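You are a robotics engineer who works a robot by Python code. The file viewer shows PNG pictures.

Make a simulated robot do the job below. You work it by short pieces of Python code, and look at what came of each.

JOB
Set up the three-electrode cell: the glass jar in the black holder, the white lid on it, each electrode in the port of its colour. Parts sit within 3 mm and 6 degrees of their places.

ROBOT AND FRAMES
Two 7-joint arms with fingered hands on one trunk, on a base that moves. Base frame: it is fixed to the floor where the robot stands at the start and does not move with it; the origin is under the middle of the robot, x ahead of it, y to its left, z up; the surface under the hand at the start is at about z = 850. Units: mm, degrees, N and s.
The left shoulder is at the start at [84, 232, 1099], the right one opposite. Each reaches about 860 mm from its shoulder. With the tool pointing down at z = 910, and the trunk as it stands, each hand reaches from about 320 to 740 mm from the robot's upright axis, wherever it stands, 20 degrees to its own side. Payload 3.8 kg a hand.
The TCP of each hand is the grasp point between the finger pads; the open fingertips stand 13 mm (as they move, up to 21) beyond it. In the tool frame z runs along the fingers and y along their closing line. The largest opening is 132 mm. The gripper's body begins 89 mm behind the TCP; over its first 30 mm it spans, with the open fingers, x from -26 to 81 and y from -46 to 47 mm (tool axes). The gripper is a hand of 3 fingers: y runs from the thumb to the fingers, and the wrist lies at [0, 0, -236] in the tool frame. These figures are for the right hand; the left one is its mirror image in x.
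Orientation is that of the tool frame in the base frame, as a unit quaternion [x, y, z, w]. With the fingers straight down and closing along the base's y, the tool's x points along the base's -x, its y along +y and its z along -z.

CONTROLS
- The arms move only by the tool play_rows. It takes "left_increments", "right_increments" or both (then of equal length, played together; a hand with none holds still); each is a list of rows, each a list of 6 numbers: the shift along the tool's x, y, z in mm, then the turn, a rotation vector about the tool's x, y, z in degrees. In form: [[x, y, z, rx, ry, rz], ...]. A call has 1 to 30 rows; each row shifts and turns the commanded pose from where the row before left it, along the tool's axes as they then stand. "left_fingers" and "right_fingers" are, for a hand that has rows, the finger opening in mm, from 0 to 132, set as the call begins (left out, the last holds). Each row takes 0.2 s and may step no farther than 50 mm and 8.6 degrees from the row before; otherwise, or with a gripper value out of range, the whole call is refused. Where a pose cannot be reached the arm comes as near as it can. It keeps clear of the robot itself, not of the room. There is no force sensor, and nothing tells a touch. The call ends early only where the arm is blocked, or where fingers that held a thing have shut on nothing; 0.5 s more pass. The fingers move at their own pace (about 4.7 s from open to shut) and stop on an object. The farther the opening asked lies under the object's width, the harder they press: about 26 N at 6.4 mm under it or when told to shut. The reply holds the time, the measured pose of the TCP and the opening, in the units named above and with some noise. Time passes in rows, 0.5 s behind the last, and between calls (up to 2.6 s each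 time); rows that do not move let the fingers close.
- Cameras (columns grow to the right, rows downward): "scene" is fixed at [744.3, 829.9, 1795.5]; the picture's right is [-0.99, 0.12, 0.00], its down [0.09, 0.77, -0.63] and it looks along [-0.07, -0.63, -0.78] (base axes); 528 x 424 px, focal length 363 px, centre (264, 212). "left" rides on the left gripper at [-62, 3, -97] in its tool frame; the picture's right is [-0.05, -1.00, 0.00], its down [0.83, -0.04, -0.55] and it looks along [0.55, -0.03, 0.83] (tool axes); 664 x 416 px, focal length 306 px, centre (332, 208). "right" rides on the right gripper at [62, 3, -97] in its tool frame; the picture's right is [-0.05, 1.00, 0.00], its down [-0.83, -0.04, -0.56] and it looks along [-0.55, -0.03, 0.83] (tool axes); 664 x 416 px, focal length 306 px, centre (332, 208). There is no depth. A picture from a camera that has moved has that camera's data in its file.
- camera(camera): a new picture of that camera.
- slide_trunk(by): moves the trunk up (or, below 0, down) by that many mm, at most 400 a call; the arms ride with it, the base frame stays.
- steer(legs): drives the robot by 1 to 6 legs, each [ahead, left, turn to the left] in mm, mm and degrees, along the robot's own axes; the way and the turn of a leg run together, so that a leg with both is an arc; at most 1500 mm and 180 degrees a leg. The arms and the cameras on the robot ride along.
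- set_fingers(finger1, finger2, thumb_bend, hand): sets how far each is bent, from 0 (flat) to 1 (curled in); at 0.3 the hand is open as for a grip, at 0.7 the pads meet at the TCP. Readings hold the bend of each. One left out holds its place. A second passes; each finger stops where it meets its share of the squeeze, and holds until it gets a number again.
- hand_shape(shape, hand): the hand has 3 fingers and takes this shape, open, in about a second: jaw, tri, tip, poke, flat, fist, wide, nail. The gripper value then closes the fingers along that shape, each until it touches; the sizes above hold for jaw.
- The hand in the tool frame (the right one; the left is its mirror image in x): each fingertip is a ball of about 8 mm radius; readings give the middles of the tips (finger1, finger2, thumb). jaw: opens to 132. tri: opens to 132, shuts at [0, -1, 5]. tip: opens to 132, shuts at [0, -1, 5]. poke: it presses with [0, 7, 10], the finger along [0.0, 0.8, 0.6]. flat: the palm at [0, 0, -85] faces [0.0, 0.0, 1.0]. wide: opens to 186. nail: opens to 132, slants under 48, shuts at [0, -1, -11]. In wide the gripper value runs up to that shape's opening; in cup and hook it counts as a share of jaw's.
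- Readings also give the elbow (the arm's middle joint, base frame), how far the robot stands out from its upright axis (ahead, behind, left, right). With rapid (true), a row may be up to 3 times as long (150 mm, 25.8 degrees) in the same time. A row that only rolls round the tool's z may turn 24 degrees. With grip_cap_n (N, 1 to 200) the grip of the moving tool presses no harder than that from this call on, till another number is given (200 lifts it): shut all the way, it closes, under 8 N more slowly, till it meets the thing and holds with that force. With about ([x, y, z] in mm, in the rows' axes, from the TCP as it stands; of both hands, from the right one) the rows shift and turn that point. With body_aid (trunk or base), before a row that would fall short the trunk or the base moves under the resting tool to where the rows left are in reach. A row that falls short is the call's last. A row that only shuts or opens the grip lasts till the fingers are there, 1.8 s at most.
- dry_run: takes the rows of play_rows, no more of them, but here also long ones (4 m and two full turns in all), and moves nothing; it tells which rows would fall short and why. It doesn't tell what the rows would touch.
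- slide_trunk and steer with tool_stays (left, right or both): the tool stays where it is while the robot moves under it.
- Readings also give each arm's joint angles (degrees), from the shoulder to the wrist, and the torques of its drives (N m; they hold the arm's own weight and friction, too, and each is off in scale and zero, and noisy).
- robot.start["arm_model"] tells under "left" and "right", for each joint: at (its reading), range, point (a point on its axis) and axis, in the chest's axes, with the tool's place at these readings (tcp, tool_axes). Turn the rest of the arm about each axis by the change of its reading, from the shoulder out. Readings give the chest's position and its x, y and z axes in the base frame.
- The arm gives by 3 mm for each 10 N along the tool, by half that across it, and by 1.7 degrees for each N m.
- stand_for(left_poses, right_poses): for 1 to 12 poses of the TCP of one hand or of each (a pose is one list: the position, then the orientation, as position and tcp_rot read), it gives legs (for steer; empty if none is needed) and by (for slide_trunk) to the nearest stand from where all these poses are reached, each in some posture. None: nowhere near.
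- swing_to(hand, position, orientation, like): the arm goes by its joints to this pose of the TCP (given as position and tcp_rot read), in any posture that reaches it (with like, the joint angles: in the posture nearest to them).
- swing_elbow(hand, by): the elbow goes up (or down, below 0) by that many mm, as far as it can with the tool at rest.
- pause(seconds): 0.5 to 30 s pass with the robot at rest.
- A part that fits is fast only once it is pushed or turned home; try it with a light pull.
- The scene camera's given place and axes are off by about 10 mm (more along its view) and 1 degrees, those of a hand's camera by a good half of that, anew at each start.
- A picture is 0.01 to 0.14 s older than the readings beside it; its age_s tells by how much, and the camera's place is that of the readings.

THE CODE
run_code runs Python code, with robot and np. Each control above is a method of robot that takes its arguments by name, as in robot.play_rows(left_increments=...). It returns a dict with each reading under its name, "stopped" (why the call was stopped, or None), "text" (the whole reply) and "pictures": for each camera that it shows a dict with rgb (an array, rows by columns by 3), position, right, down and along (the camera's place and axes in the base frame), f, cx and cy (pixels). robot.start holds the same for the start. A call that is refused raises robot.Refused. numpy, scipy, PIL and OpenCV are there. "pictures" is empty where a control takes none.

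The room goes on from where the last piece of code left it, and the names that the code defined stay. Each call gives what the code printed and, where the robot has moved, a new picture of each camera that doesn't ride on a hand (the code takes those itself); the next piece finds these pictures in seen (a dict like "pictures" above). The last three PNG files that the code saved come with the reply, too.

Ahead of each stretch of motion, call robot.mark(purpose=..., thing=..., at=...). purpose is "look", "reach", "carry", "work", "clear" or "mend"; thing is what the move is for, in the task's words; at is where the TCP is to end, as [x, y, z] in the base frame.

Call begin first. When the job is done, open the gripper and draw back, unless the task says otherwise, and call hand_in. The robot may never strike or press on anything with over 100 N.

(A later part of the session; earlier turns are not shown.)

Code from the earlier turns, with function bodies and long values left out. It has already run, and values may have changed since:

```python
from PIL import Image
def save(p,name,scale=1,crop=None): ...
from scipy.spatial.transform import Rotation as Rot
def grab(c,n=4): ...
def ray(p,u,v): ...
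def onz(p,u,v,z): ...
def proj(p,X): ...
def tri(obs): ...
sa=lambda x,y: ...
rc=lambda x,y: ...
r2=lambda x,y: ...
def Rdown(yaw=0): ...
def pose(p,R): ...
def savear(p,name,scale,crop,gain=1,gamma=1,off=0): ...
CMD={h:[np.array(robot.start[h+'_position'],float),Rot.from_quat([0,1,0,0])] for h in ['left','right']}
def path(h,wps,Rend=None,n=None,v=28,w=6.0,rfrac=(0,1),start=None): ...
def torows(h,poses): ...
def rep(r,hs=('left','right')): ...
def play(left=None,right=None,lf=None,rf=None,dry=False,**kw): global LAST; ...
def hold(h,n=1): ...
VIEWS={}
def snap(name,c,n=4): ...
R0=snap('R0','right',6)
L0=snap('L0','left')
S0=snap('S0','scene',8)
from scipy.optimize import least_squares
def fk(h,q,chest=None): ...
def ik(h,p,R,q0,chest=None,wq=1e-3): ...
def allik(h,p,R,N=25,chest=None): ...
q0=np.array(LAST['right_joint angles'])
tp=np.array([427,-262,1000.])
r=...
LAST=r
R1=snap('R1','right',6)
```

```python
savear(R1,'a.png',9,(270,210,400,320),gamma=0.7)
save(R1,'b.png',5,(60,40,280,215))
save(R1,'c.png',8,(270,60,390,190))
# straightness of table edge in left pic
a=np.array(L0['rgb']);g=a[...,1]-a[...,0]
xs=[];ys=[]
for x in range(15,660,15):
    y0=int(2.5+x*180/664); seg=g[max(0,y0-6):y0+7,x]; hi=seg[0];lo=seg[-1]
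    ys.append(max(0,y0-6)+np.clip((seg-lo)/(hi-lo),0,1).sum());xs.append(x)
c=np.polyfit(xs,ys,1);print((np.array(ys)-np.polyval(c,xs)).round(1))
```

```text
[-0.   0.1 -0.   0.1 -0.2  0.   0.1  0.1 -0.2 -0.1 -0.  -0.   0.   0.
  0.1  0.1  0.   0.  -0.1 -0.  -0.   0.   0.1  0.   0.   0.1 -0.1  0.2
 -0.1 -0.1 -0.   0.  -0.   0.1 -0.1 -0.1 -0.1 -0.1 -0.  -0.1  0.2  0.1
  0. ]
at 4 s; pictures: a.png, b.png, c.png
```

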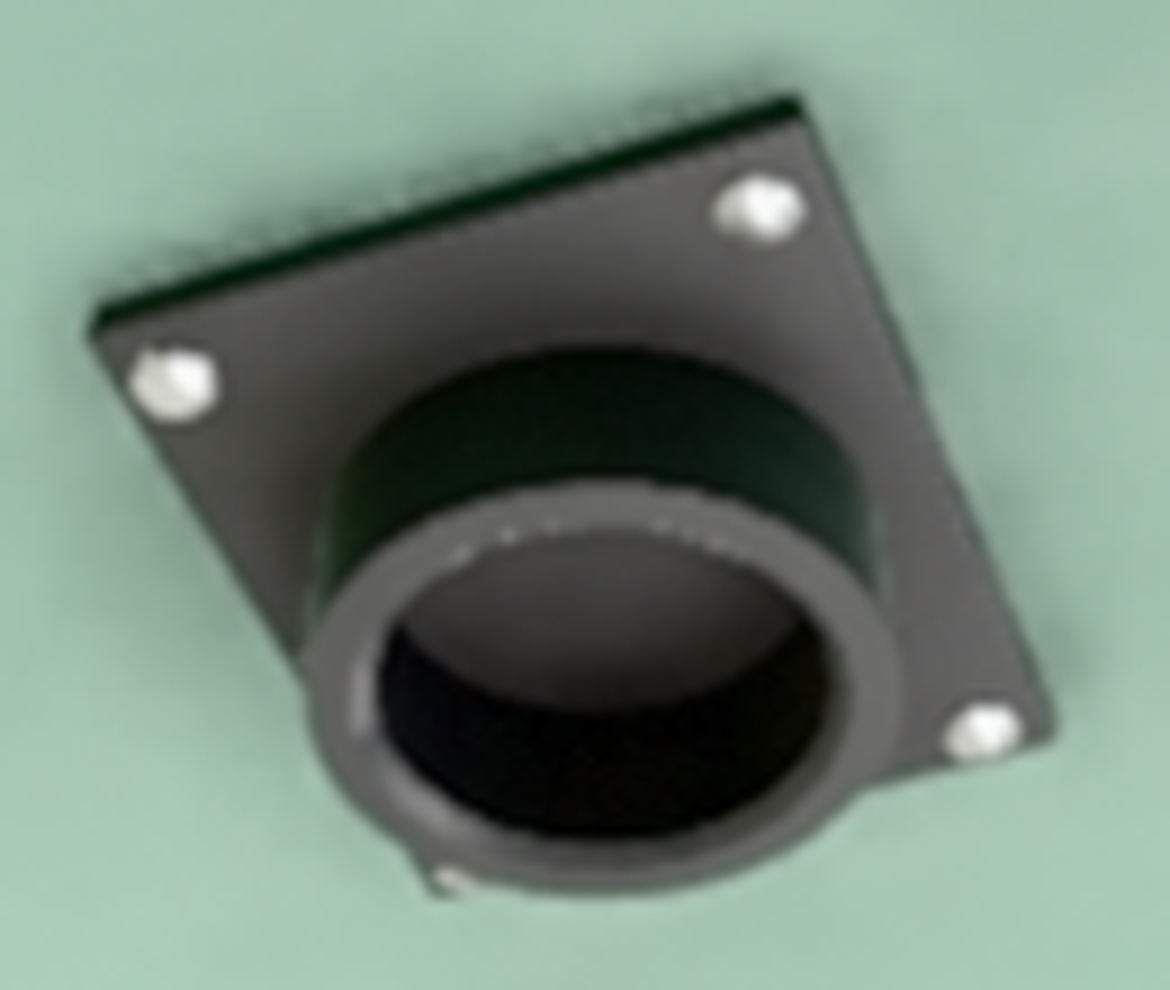

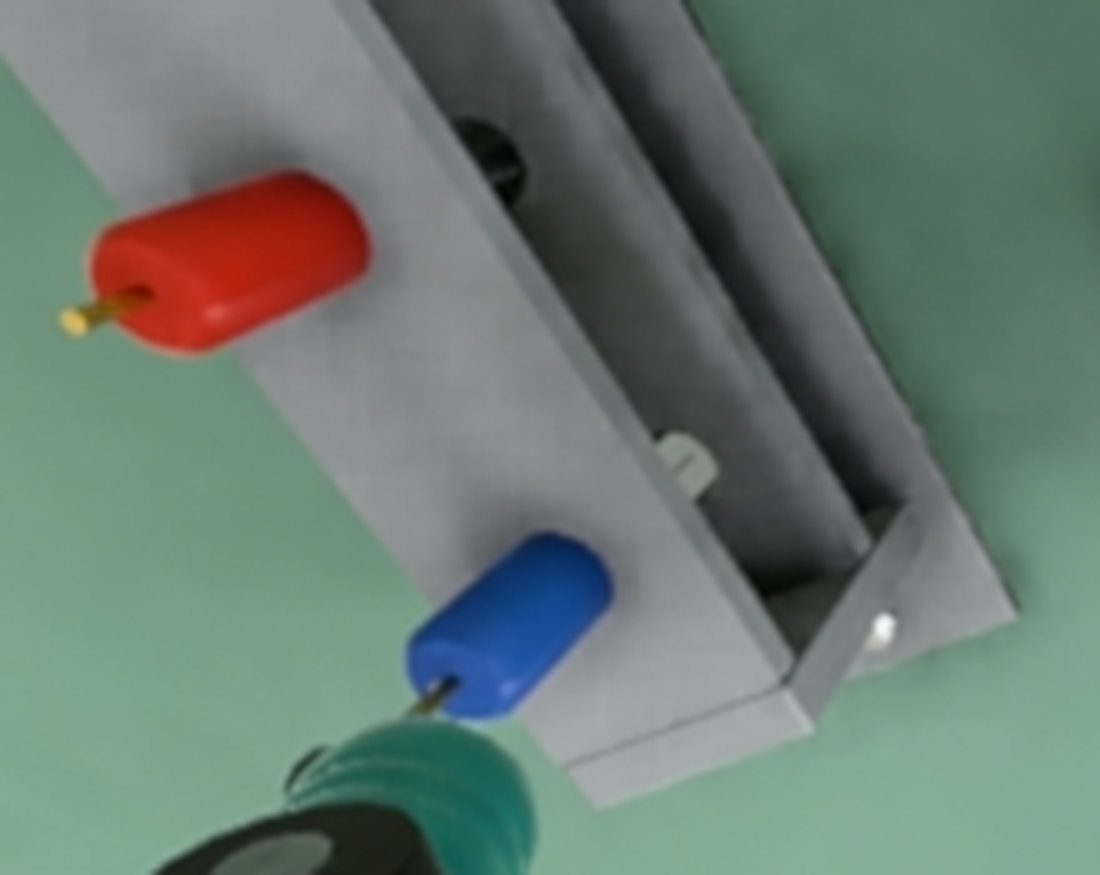

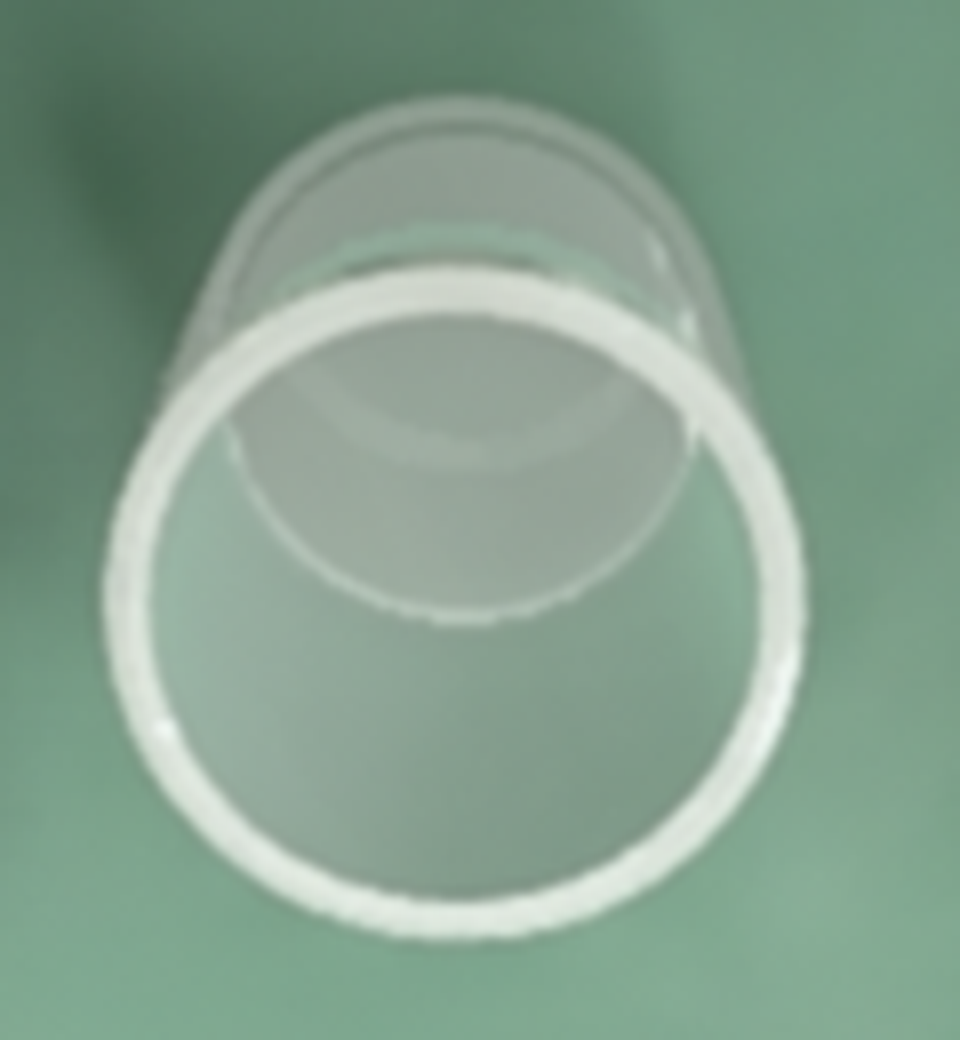

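```python
savear(R0,'a.png',12,(435,168,510,250),gamma=0.7)
save(R0,'b.png',12,(280,195,390,295))
save(R0,'c.png',12,(215,180,305,290))
```

```text
at 4 s; pictures: a.png, b.png, c.png
```

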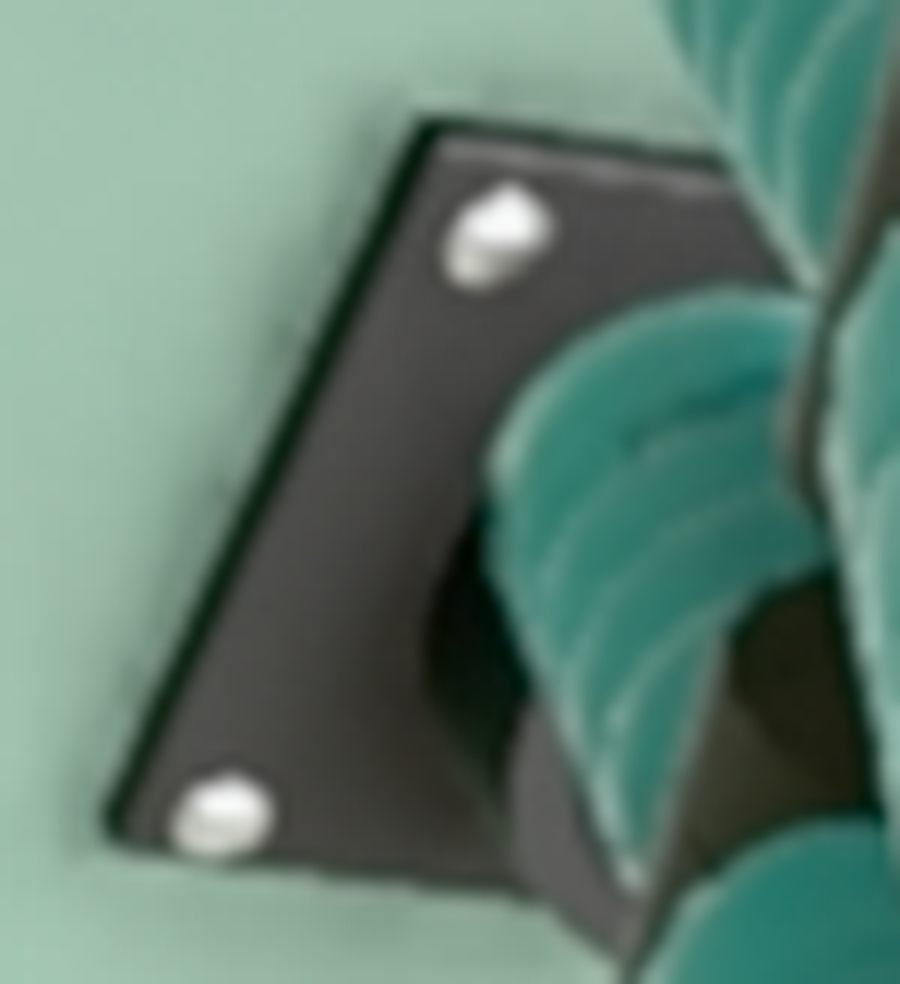

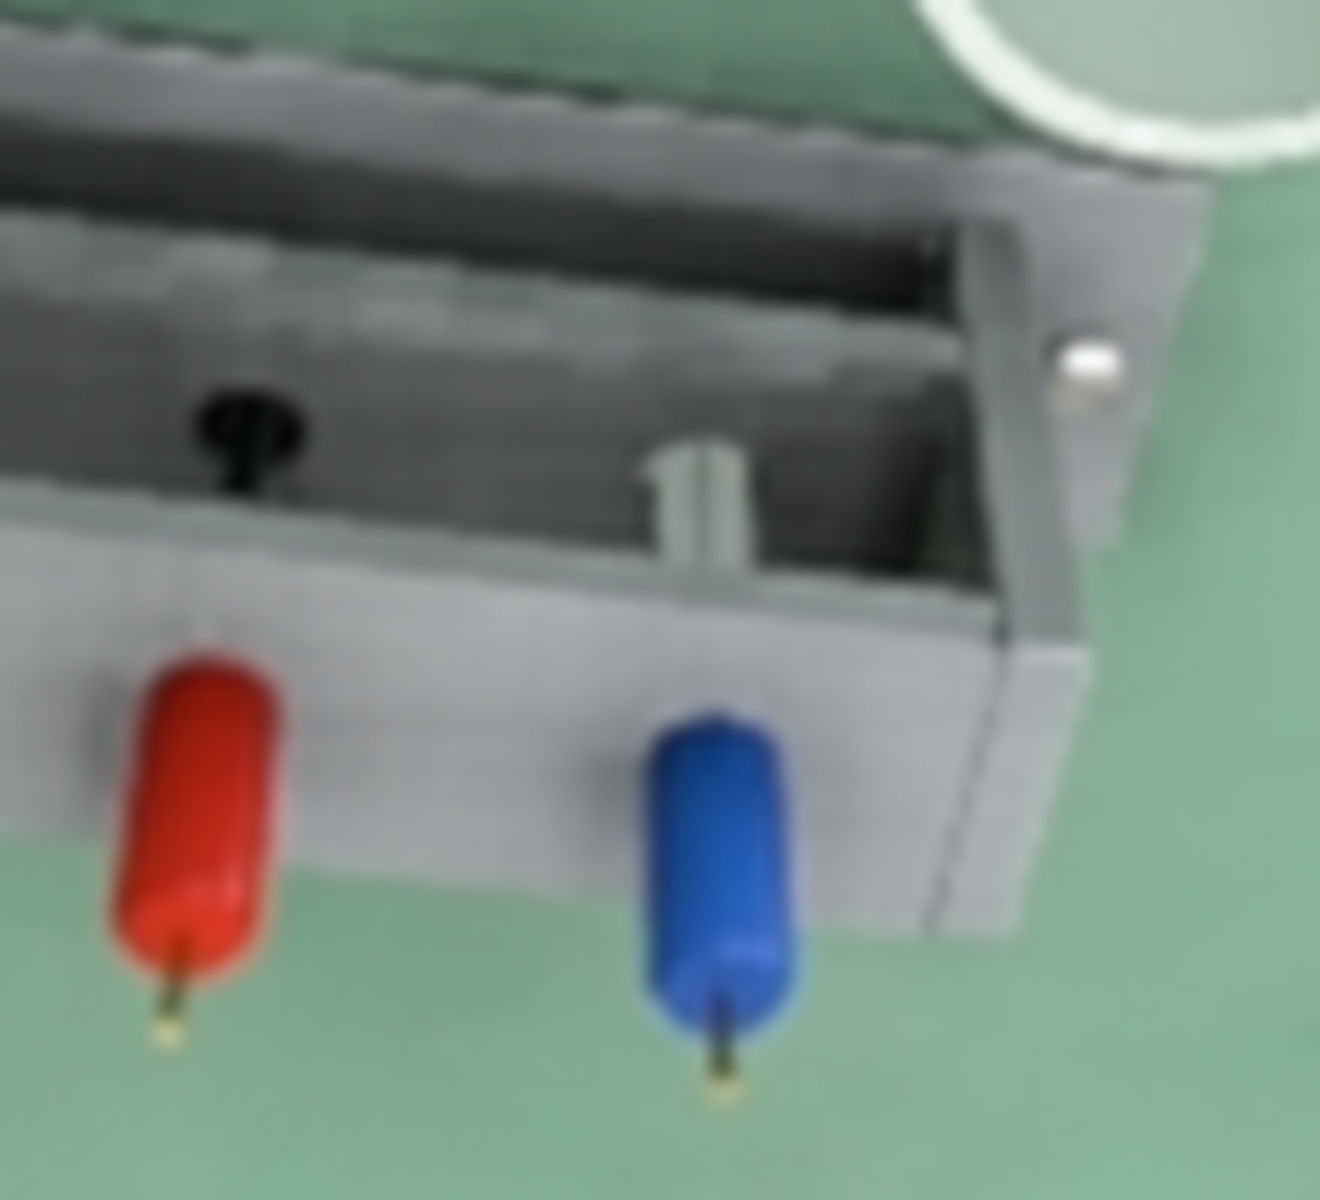

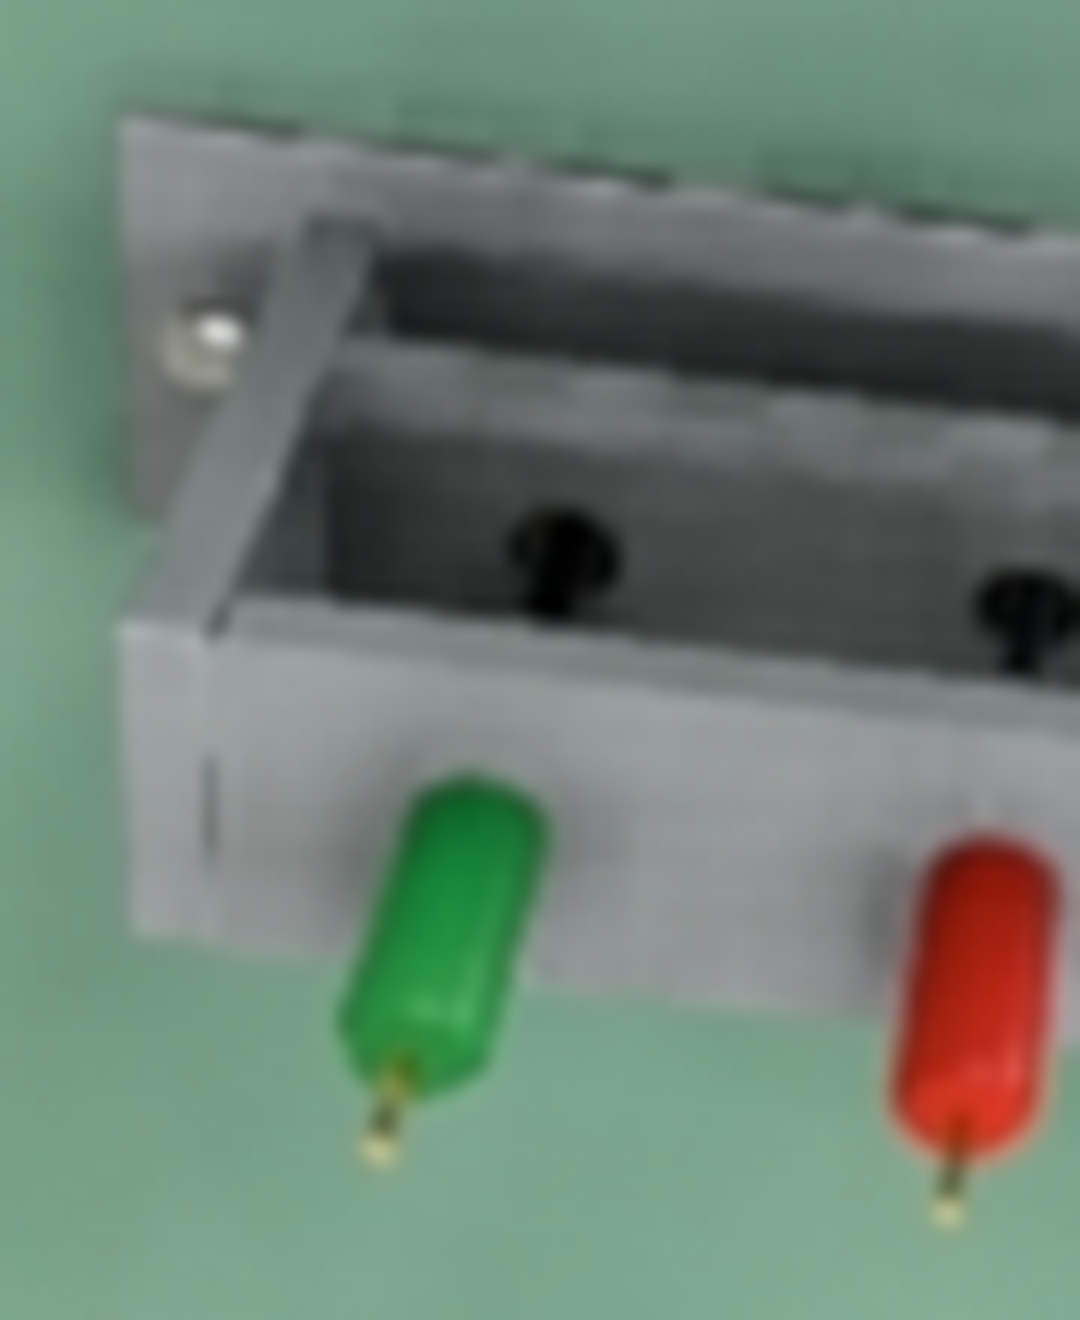

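```python
from scipy.ndimage import map_coordinates, gaussian_filter1d
from PIL import ImageDraw
def circ(c,r,n=72,a0=0,a1=360):
    t=np.radians(np.linspace(a0,a1,n)); return np.array(c,float)+np.c_[r*np.cos(t),r*np.sin(t),0*t]
def overlay(p,name,scale,crop,curves=(),pts=(),uv=(),gamma=1):
    a=(np.clip(p['rgb'],0,255)/255)**gamma*255
    crop=crop or (0,0,a.shape[1],a.shape[0])
    im=Image.fromarray(a.astype(np.uint8)).crop(crop);im=im.resize((int(im.width*scale),int(im.height*scale)),Image.LANCZOS);d=ImageDraw.Draw(im)
    T=lambda x:(np.array(x)-crop[:2])*scale
    for c in curves: d.line([tuple(x) for x in T(proj(p,c))],fill=(255,0,255),width=1)
    for x in [proj(p,X) for X in pts]:
        x=T(x);d.line([x[0]-6,x[1],x[0]+6,x[1]],fill=(255,255,0));d.line([x[0],x[1]-6,x[0],x[1]+6],fill=(255,255,0))
    for x in uv:
        x=T(x);d.ellipse([x[0]-1.5,x[1]-1.5,x[0]+1.5,x[1]+1.5],fill=(255,0,0))
    im.save(name)
def sphere_sil(p,C,r,n=48):
    d=C-p['position'];D=np.linalg.norm(d);d/=D;e1=np.cross(d,p['down']);e1/=np.linalg.norm(e1);e1*=np.sign(e1@p['right']);e2=np.cross(d,e1)
    t=np.linspace(0,2*np.pi,n);return C-d*r*r/D+r*np.sqrt(1-r*r/D/D)*(np.outer(np.cos(t),e1)+np.outer(np.sin(t),e2))
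def edges(p,uv,w=2.5,sign=0,chan=None,thr=4):
    # uv: curve in px; search along normals (outward from centroid); sign +1: brighter outward
    a=np.array(p['rgb'],float); tg=np.gradient(uv,axis=0);nr=np.c_[tg[:,1],-tg[:,0]];nr/=np.linalg.norm(nr,axis=1)[:,None]
    if ((uv-uv.mean(0))*nr).sum()<0: nr=-nr
    s=np.arange(-w,w+.01,.1);out=[]
    for x,n in zip(uv,nr):
        q=x+np.outer(s,n)-.5
        if q.min()<0 or q[:,0].max()>a.shape[1]-1 or q[:,1].max()>a.shape[0]-1: continue
        v=np.stack([map_coordinates(a[...,k],[q[:,1],q[:,0]],order=1) for k in range(3)],-1)
        g=gaussian_filter1d(v,5,axis=0,order=1,mode='nearest')*10
        g=np.linalg.norm(g,axis=1)/1.7 if sign==0 else sign*g@(np.ones(3)/3 if chan is None else np.array(chan))
        i=g.argmax()
        if g[i]>thr and 2<i<len(s)-3: out.append(x+s[i]*n)
    return np.array(out)
def backz(p,uv,z):
    uv=np.array(uv,float);d=p['along']+np.outer((uv[:,0]-p['cx'])/p['f'],p['right'])+np.outer((uv[:,1]-p['cy'])/p['f'],p['down'])
    k=(z-p['position'][2])/d[:,2];return p['position']+d*k[:,None],k
def fitcirc(p,uv,z):
    X,_=backz(p,uv,z);c=X[:,:2].mean(0)
    A=np.c_[2*(X[:,:2]-c),np.ones(len(X))];s=np.linalg.lstsq(A,((X[:,:2]-c)**2).sum(1),rcond=None)[0]
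    x0=np.r_[c+s[:2],np.sqrt(s[2]+s[0]**2+s[1]**2)]
    s=least_squares(lambda x:np.linalg.norm(X[:,:2]-x[:2],axis=1)-x[2],x0,loss='soft_l1',f_scale=.2)
    return s.x,np.median(abs(s.fun))
def seedcirc(p,seeds,z,sign,w=1.8,keep=None,**kw):
    x,_=fitcirc(p,seeds,z)
    for i in range(2):
        e=edges(p,proj(p,circ([x[0],x[1],z],x[2])),w,sign,**kw)
        if keep: e=e[keep(e)]
        x,m=fitcirc(p,e,z)
    print('circle',x.round(2),'med',round(m,2),len(e));return e
Z=lambda o,s,l:np.array(l,float)/s+o
CO=[] # (view,circle name,edge pts)
CO.append(('R1','jar_o',seedcirc(R1,Z((270,60),8,[(103,600),(807,600),(455,940),(455,263)]),915,-1,keep=lambda e:e[:,1]>125)))
CO.append(('R1','jar_i',seedcirc(R1,Z((270,60),8,[(151,600),(760,600),(455,900),(455,312)]),915,1)))
CO.append(('R0','jar_o',seedcirc(R0,Z((210,115),5,[(720,350),(1020,325),(860,468),(880,204)]),915,-1,keep=lambda e:e[:,1]>178)))
CO.append(('R0','jar_i',seedcirc(R0,Z((210,115),5,[(741,350),(1000,325),(860,451),(880,226)]),915,1)))
CO.append(('R1','hol_o',seedcirc(R1,Z((270,210),9,[(305,690),(903,690),(610,480),(600,897)]),880,0,thr=6)))
overlay(R1,'a.png',6,(260,60,400,320),uv=np.vstack([c[2] for c in CO if c[0]=='R1']))
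tips=R1['tcp']+R1['R'].apply(R1['tips'])
overlay(R1,'b.png',8,(455,125,565,245),curves=[sphere_sil(R1,t,8) for t in tips],pts=tips)
overlay(R1,'c.png',8,(90,165,200,255),curves=[sphere_sil(R1,t,8) for t in tips],pts=tips)
for v in [R0,R1]:
    print(v['R'].inv().apply(v['position']-v['tcp']),v['R'].inv().apply([v['right'],v['down'],v['along']]).round(4))
```

```text
circle [ 433.51 -256.08   27.08] med 0.04 44
circle [ 433.44 -256.17   23.69] med 0.06 72
circle [ 432.78 -263.11   27.35] med 0.08 41
circle [ 432.71 -263.03   23.65] med 0.08 72
circle [ 521.39 -104.68   34.51] med 0.17 72
[ 60.90607799   3.5        -97.02200608] [[-5.230e-02  9.986e-01  9.000e-04]
 [-8.323e-01 -4.310e-02 -5.527e-01]
 [-5.518e-01 -2.960e-02  8.333e-01]]
[ 60.51902451   4.4024639  -96.20938616] [[-0.0516  0.9987  0.0013]
 [-0.831  -0.0423 -0.5547]
 [-0.554  -0.0296  0.8321]]
at 4 s; pictures: a.png, b.png, c.png
```

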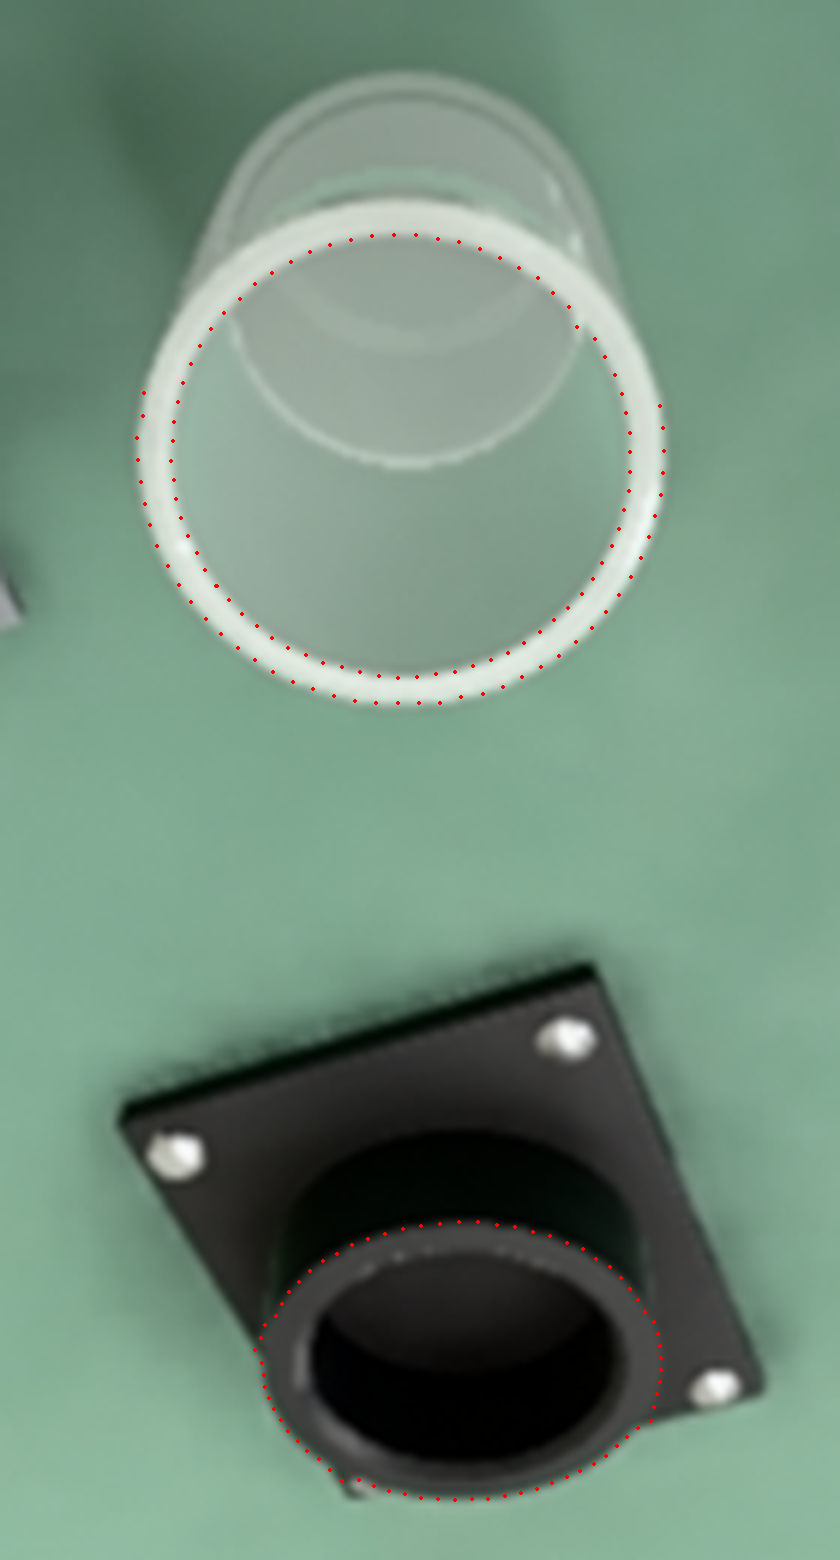

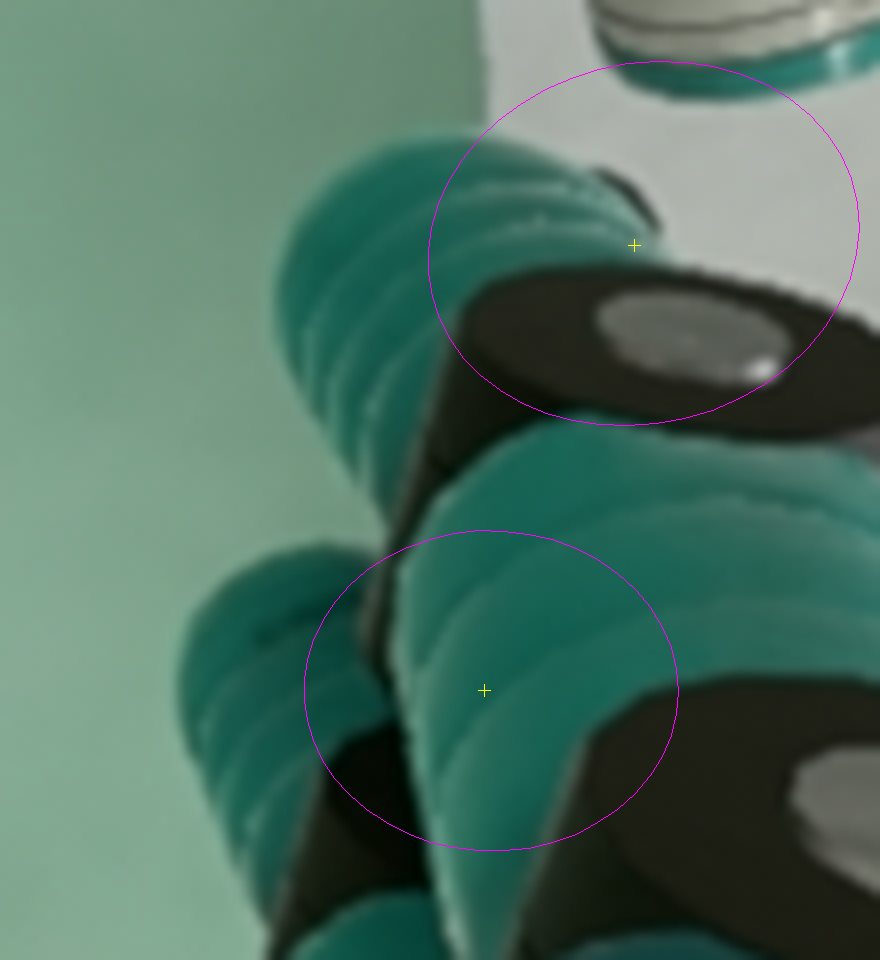

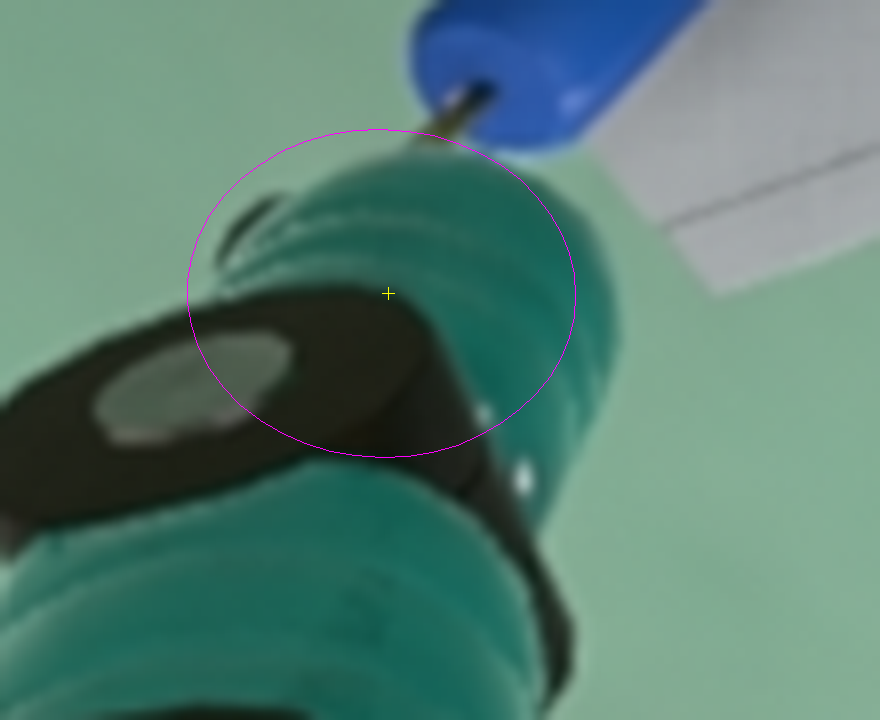

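```python
PO=[]
def addp(v,o,s,d,sig=.5):
    for k,x in d.items(): PO.append((v,k,np.array(o)+np.array(x)/s,sig))
addp('R1',(270,210),9,{'h1':(175,384),'h2':(760,208),'h4':(984,731),'hc2':(797,92),'hc1':(100,305)})
addp('R0',(435,168),12,{'h1':(222,817),'h2':(497,236),'hc2':(420,115),'hc1':(100,820)})
addp('R1',(60,40),5,{'rb1':(1018,614),'rt1':(812,729),'rt2':(598,809),'rs1':(784,685),'rs2':(569,767),'pin_r':(75,322),'cap_r':(146,296),'cap_b':(451,684)})
addp('R0',(280,195),12,{'rb1':(1218,186),'rt1':(1092,652),'rt2':(1018,940),'rs1':(1005,640),'rs2':(929,932),'pin_r':(168,1032),'cap_r':(181,938),'cap_b':(720,998),'pin_b':(723,1090)})
addp('R0',(215,180),12,{'pin_g':(379,1149),'cap_g':(405,1058),'rt3':(120,622),'rt4':(135,937),'rb3':(120,117)})
addp('S0',(260,90),10,{'h1':(271,735),'h2':(461,744),'h4':(458,922),'rb1':(336,570)})
def corr(p,e):
    B=np.array([p['right'],p['down'],p['along']]).T
    U,_,Vt=np.linalg.svd(B);B=U@Vt
    q=dict(p);q['position']=p['position']+B@e[:3];B2=B@Rot.from_rotvec(e[3:6],degrees=True).as_matrix()
    q['right'],q['down'],q['along']=B2.T
    if len(e)>6:q['f']=p['f']*(1+e[6]/100)
    return q
CINIT={'jar_o':915,'jar_i':915,'hol_o':880}
EXTRA=[]
def BA(sp=.3,sr=.06,fs=.01,verbose=True,base=lambda p:p):
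    global SOL,CV
    views=sorted({o[0] for o in PO}|{o[0] for o in CO})
    V={v:base(VIEWS[v]) for v in views}
    par={}
    for c in ['left','right','scene']: par['m_'+c]=np.zeros(7)
    for v in views: par['v_'+v]=np.zeros(6)
    for k in sorted({o[1] for o in PO}):
        ob=[(V[o[0]],*o[2]) for o in PO if o[1]==k]
        if len(ob)>1: par[k]=tri(ob)[0]
    for v,k,e in CO:
        if k not in par: x,_=fitcirc(V[v],e,CINIT[k]);par[k]=np.array([x[0],x[1],CINIT[k],x[2]])
    keys=list(par);ix=np.cumsum([0]+[len(par[k]) for k in keys])
    un=lambda x:{k:x[ix[i]:ix[i+1]] for i,k in enumerate(keys)}
    def cams(s): return {v:corr(corr(V[v],s['m_'+V[v]['cam']]),s['v_'+v]) for v in views}
    def f(x):
        s=un(x);C=cams(s);r=[]
        for c in ['left','right']: r.append(s['m_'+c]/[4,4,6,.5,.5,.5,fs])
        r.append(s['m_scene']/[8,8,14,.8,.8,.8,fs])
        for v in views: r.append(s['v_'+v]/np.array([sp]*3+[sr]*3)/(0.01 if v[0]=='S' else 1))
        for v,k,uv,sg in PO:
            if k in s: r.append((proj(C[v],s[k])-uv)/sg)
        for v,k,e in CO:
            X,dep=backz(C[v],e,s[k][2]);r.append((np.linalg.norm(X[:,:2]-s[k][:2],axis=1)-s[k][3])*C[v]['f']/dep/.7)
        for k in CINIT:
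            if k in s: r.append([(s[k][2]-CINIT[k])/30])
        for g in EXTRA: r.append(np.atleast_1d(g(s,C)))
        return np.concatenate(r)
    res=least_squares(f,np.concatenate([par[k] for k in keys]),loss='soft_l1',f_scale=2,x_scale='jac')
    SOL=un(res.x);CV=cams(SOL);sd=un(np.sqrt(np.diag(np.linalg.inv(res.jac.T@res.jac))))
    print('cost',round(res.cost,1))
    if verbose:
        for k in keys:
            if verbose is True or any(k.startswith(z) for z in verbose): print(k,SOL[k].round(2),'+-',sd[k].round(1))
    bad=[(v,k,(proj(CV[v],SOL[k])-uv).round(1)) for v,k,uv,sg in PO if k in SOL and np.linalg.norm(proj(CV[v],SOL[k])-uv)>2*sg]
    print('bad',bad)
np.set_printoptions(suppress=True,linewidth=160)
EXTRA.append(lambda s,C:np.r_[(s['jar_o'][:3]-s['jar_i'][:3])/.15,(s['h1'][2]-s['h2'][2])/.2,(s['h4'][2]-s['h2'][2])/.2,(s['hol_o'][:2]-(s['h1'][:2]+s['h4'][:2])/2)/.3,(s['rt1'][2]-s['rt2'][2])/.2,(s['hc1'][2]-s['hc2'][2])/.3])
BA()
```

```text
cost 19.1
m_left [0. 0. 0. 0. 0. 0. 0.] +- [4.  4.  6.  0.5 0.5 0.5 0. ]
m_right [ 3.68 -2.97 -4.06  0.29  0.08 -0.07  0.  ] +- [1.4 3.  4.5 0.2 0.3 0.4 0. ]
m_scene [-0.21 -0.48 -1.72  0.05 -0.11 -0.03 -0.  ] +- [ 7.3  7.3 13.   0.4  0.3  0.7  0. ]
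v_R0 [ 0.03  0.    0.01  0.    0.   -0.  ] +- [0.3 0.3 0.3 0.1 0.1 0.1]
v_R1 [-0.01 -0.02 -0.02  0.   -0.    0.  ] +- [0.3 0.3 0.3 0.1 0.1 0.1]
v_S0 [-0. -0. -0.  0. -0. -0.] +- [0. 0. 0. 0. 0. 0.]
cap_b [ 517.49 -302.55  944.24] +- [4.  1.8 6.7]
cap_r [ 507.21 -346.79  945.08] +- [4.  2.2 6.9]
h1 [ 543.18 -155.6   853.95] +- [2.3 1.9 5.8]
h2 [ 472.12 -141.18  853.95] +- [1.7 1.7 5.8]
h4 [491.15 -51.07 853.95] +- [2.2 2.6 5.8]
hc1 [ 548.15 -165.67  846.81] +- [2.6 2.1 6.1]
hc2 [ 462.58 -147.92  846.8 ] +- [1.7 1.8 6.1]
pin_r [ 504.63 -346.2   957.87] +- [4.2 2.3 6.9]
rb1 [ 501.78 -249.42  848.99] +- [2.1 1.5 6.3]
rs1 [ 503.62 -276.26  916.42] +- [2.9 1.6 6.4]
rs2 [ 534.08 -283.7   921.03] +- [4.  1.8 6.8]
rt1 [ 506.4  -268.75  914.84] +- [2.6 1.6 6.1]
rt2 [ 541.35 -275.43  914.83] +- [3.2 1.8 6.1]
jar_o [ 427.33 -258.57  915.4    27.3 ] +- [1.1 0.9 5.5 0.3]
jar_i [ 427.31 -258.54  915.38   23.76] +- [1.1 0.9 5.5 0.3]
hol_o [ 517.16 -103.33  876.31   35.11] +- [2.1 2.2 5.7 0.4]
bad []
at 4 s; pictures: none, as the robot has not moved
```

```python
from scipy.interpolate import CubicSpline
def tipedge(p,seeds,n=14):
    seeds=np.array(seeds,float);t=np.r_[0,np.cumsum(np.linalg.norm(np.diff(seeds,axis=0),axis=1))]
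    return edges(p,CubicSpline(t,seeds)(np.linspace(0,t[-1],n)),2,0)
TO=[]
TO.append(('R0',0,tipedge(R0,Z((455,125),8,[(274,310),(290,230),(350,162),(430,131),(480,134)]))))
TO.append(('R0',1,tipedge(R0,Z((455,125),8,[(178,690),(190,620),(240,567),(325,541)]))))
TO.append(('R0',2,tipedge(R0,Z((90,165),8,[(420,148),(480,148),(560,188),(610,260),(620,330)]))))
TO+= [('R1',i,e) for v,i,e in TO]
def tipres(s,C,raw=False,sig=1.0):
    out=[]
    for v,i,e in TO:
        if v not in C: continue
        p=C[v];c=p['tcp']+p['R'].apply(p['tips'][i])-p['position']
        d=p['along']+np.outer((e[:,0]-p['cx'])/p['f'],p['right'])+np.outer((e[:,1]-p['cy'])/p['f'],p['down']);d/=np.linalg.norm(d,axis=1)[:,None]
        out.append(np.linalg.norm(np.cross(d,c),axis=1))
    if raw: return out
    a=np.concatenate(out);return np.r_[(a-a.mean())/sig,(a.mean()-8)/.5]
for a in tipres(SOL,CV,True): print(a.round(1))
EXTRA.append(tipres);BA()
for a in tipres(SOL,CV,True): print(a.round(1))
overlay(CV['R1'],'b.png',8,(455,125,565,245),curves=[sphere_sil(CV['R1'],t,8) for t in tips],pts=tips,uv=np.vstack([t[2] for t in TO]))
overlay(CV['R1'],'c.png',8,(90,165,200,255),curves=[sphere_sil(CV['R1'],t,8) for t in tips],pts=tips,uv=np.vstack([t[2] for t in TO]))
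```

```text
[ 9.6  9.9 10.  10.3 10.6 10.6 10.7 10.7 10.7 10.6 10.4 10.3 10.   9.6]
[10.1 10.6 11.1 11.4 11.6 11.9 11.9 12.  12.  12.1 12.1 12.  12.  12. ]
[11.1 11.4 11.6 11.8 11.7 11.7 11.9 11.7 11.7 11.5 11.2 11.  10.7 10.5]
[ 9.2  9.5  9.6  9.9 10.2 10.2 10.3 10.3 10.4 10.3 10.1  9.9  9.7  9.3]
[ 9.6 10.2 10.7 11.  11.3 11.5 11.6 11.7 11.8 11.8 11.9 11.8 11.8 11.8]
[11.2 11.5 11.8 12.1 12.1 12.3 12.5 12.5 12.5 12.4 12.2 12.  11.7 11.6]
cost 27.0
m_left [0. 0. 0. 0. 0. 0. 0.] +- [4.  4.  6.  0.5 0.5 0.5 0. ]
m_right [ 2.68  0.32 -9.32  0.14  0.19 -0.07  0.  ] +- [0.5 0.6 0.8 0.2 0.1 0.1 0. ]
m_scene [-0.22 -0.78 -3.36  0.2  -0.13 -0.06 -0.  ] +- [ 7.3  7.3 12.9  0.3  0.3  0.6  0. ]
v_R0 [ 0.21  0.03  0.08 -0.    0.02  0.01] +- [0.3 0.3 0.3 0.1 0.1 0.1]
v_R1 [-0.2  -0.03 -0.1   0.   -0.02 -0.01] +- [0.3 0.3 0.3 0.1 0.1 0.1]
v_S0 [-0. -0. -0.  0. -0. -0.] +- [0. 0. 0. 0. 0. 0.]
cap_b [ 518.89 -302.78  950.02] +- [3.4 0.6 4. ]
cap_r [ 508.36 -347.13  951.05] +- [3.5 1.  4.3]
h1 [ 544.36 -155.21  860.17] +- [1.5 1.4 2.4]
h2 [ 473.07 -140.85  860.17] +- [1.  1.4 2.4]
h4 [492.2  -50.3  860.17] +- [1.2 2.3 2.4]
hc1 [ 549.38 -165.25  852.95] +- [1.9 1.5 2.9]
hc2 [ 463.53 -147.57  852.93] +- [1.1 1.6 2.9]
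pin_r [ 505.84 -346.6   963.77] +- [3.7 1.  4.3]
rb1 [ 502.87 -249.32  855.04] +- [1.6 0.9 3.2]
rs1 [ 504.95 -276.32  922.16] +- [2.3 0.8 3.4]
rs2 [ 535.37 -283.8   926.98] +- [3.5 0.8 4.1]
rt1 [ 507.66 -268.8   920.69] +- [2.  0.8 3. ]
rt2 [ 542.76 -275.46  920.69] +- [2.5 0.8 3. ]
jar_o [ 428.4  -258.56  920.92   27.44] +- [0.4 0.4 1.4 0.2]
jar_i [ 428.38 -258.54  920.9    23.89] +- [0.4 0.4 1.4 0.1]
hol_o [ 518.28 -102.76  882.52   35.27] +- [1.2 1.8 2.3 0.3]
bad []
[7.4 7.4 7.2 7.2 7.4 7.3 7.3 7.3 7.4 7.4 7.3 7.3 7.2 7. ]
[7.5 7.7 8.  8.  8.  8.1 8.1 8.1 8.1 8.1 8.2 8.2 8.3 8.4]
[7.9 7.9 7.8 7.7 7.5 7.4 7.4 7.3 7.3 7.2 7.2 7.3 7.3 7.6]
[7.5 7.4 7.2 7.2 7.3 7.3 7.2 7.2 7.3 7.3 7.2 7.1 7.1 6.9]
[7.5 7.7 7.9 8.  8.  8.1 8.  8.1 8.  8.1 8.2 8.2 8.3 8.4]
[7.6 7.7 7.6 7.7 7.6 7.6 7.7 7.7 7.8 7.8 7.8 7.9 8.  8.3]
at 4 s; pictures: b.png, c.png
```

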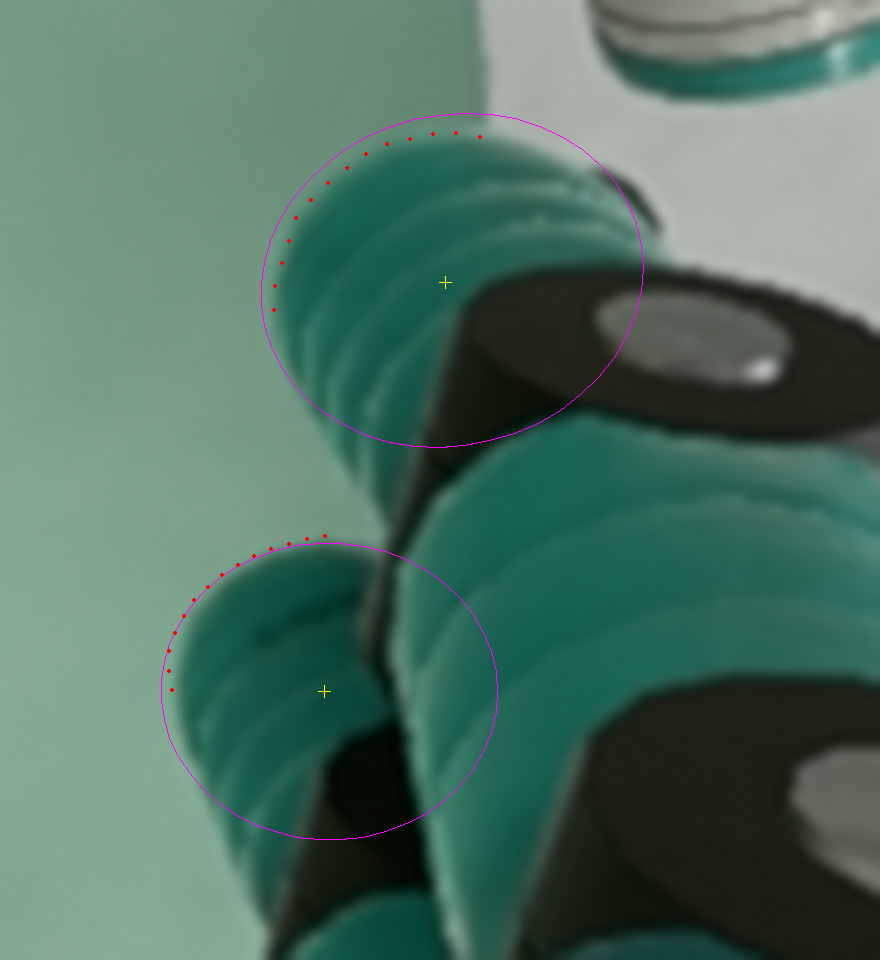

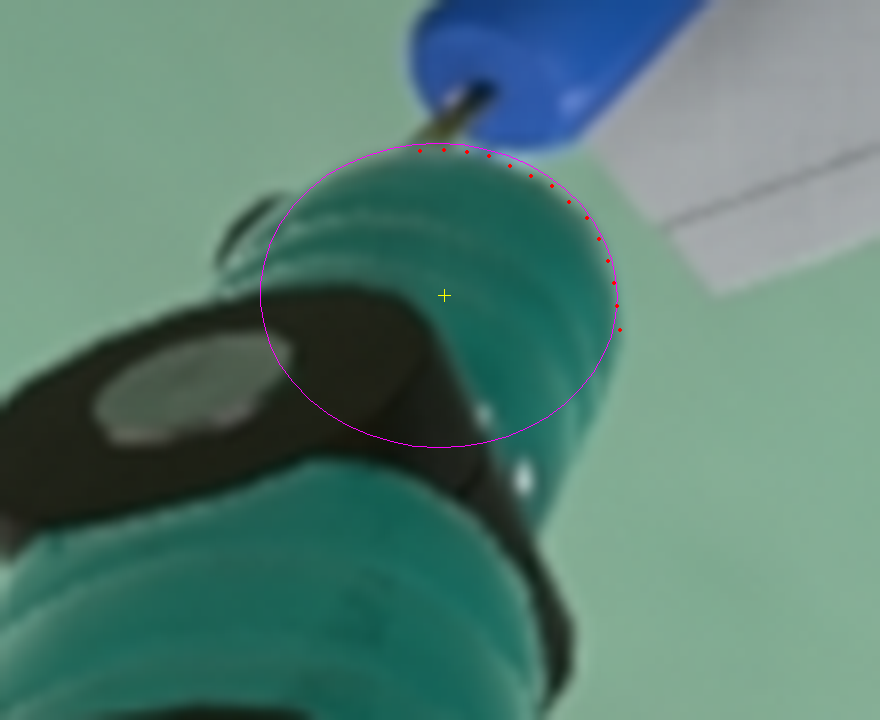

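```python
robot.mark(purpose='reach',thing='glass jar',at=[428.3,-258.7,917])
r=play(right=path('right',[[428.3,-258.7,917]],n=11),rf=70)
R2=snap('R2','right',6);save(R2,'a.png',2)
v=R2;print(v['R'].inv().apply(v['position']-v['tcp']),v['R'].inv().apply([v['right'],v['down'],v['along']]).round(4))
```

```text
t 6.3 stopped None base [1.9, -3.2, -0.5] chest [39.8, -1.8, 1081.9]
right [ 427.2 -258.8  917.2] err [-1.1 -0.1  0.2] rot err [ 0.16 -0.04  0.1 ] grip 69.9
  tips [[11.7, 43.0, 5.1], [-11.8, 42.5, 5.5], [-0.1, -43.8, 4.3]] 
  q [123.0, 89.3, -89.0, 123.1, -75.2, 82.5, 88.7] tq [10.54, 2.45, 5.53, -1.07, -0.01, 0.06, 0.0] elbow [248.8, -497.7, 1185.5]
[ 61.44827171   2.88169775 -97.76612768] [[-0.0523  0.9987 -0.    ]
 [-0.8321 -0.0438 -0.5529]
 [-0.5521 -0.0289  0.8333]]
at 6 s; pictures: scene, a.png
```

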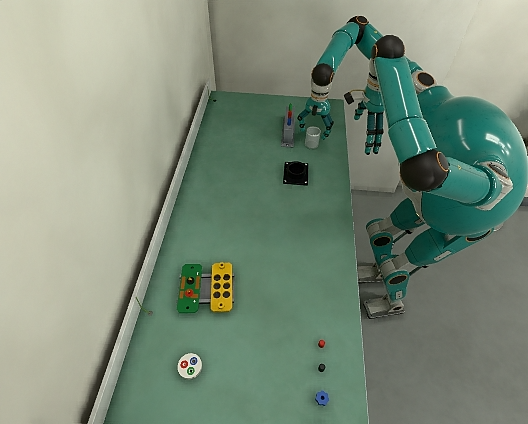

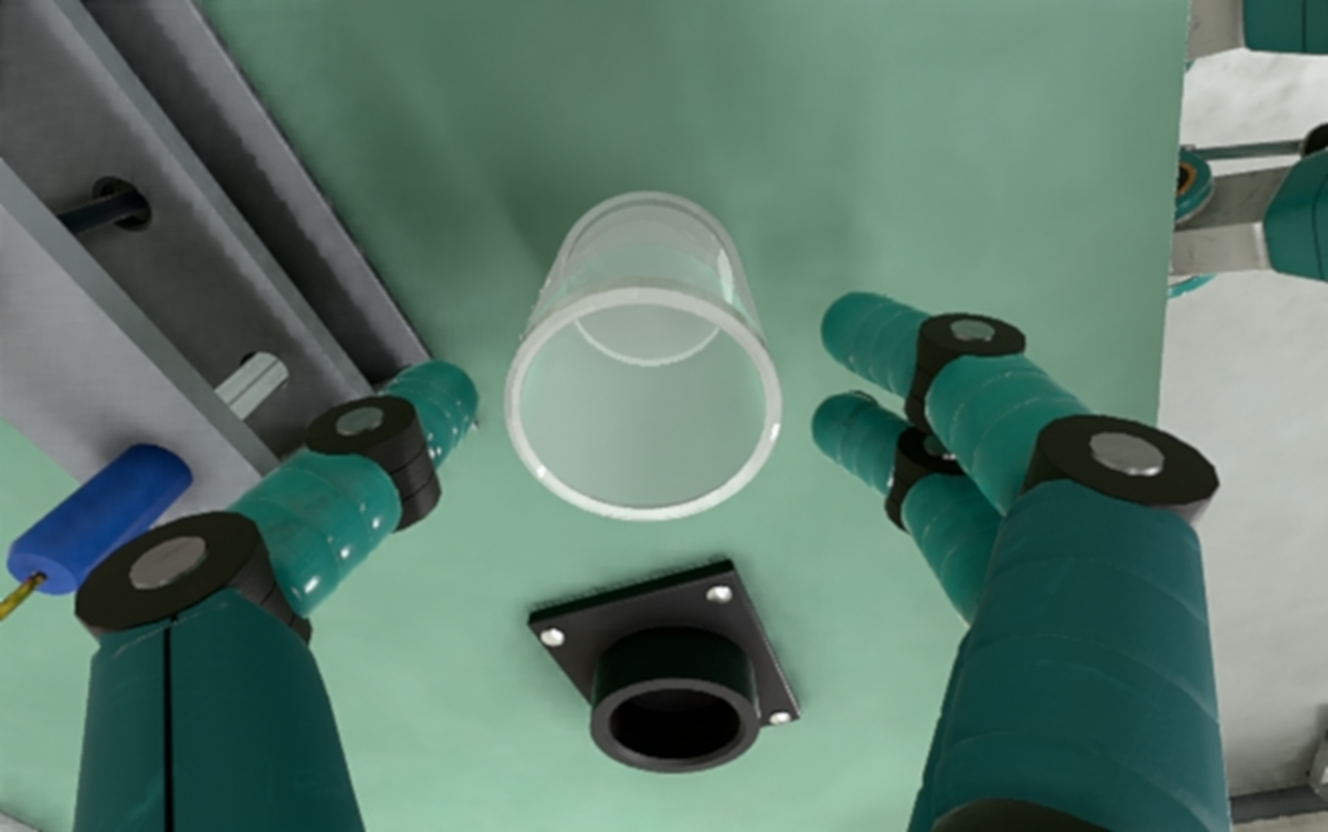

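```python
savear(R2,'a.png',8,(255,270,410,395),gamma=0.7)
save(R2,'b.png',6,(0,70,160,320))
save(R2,'c.png',6,(240,85,400,270))
```

```text
at 6 s; pictures: a.png, b.png, c.png
```

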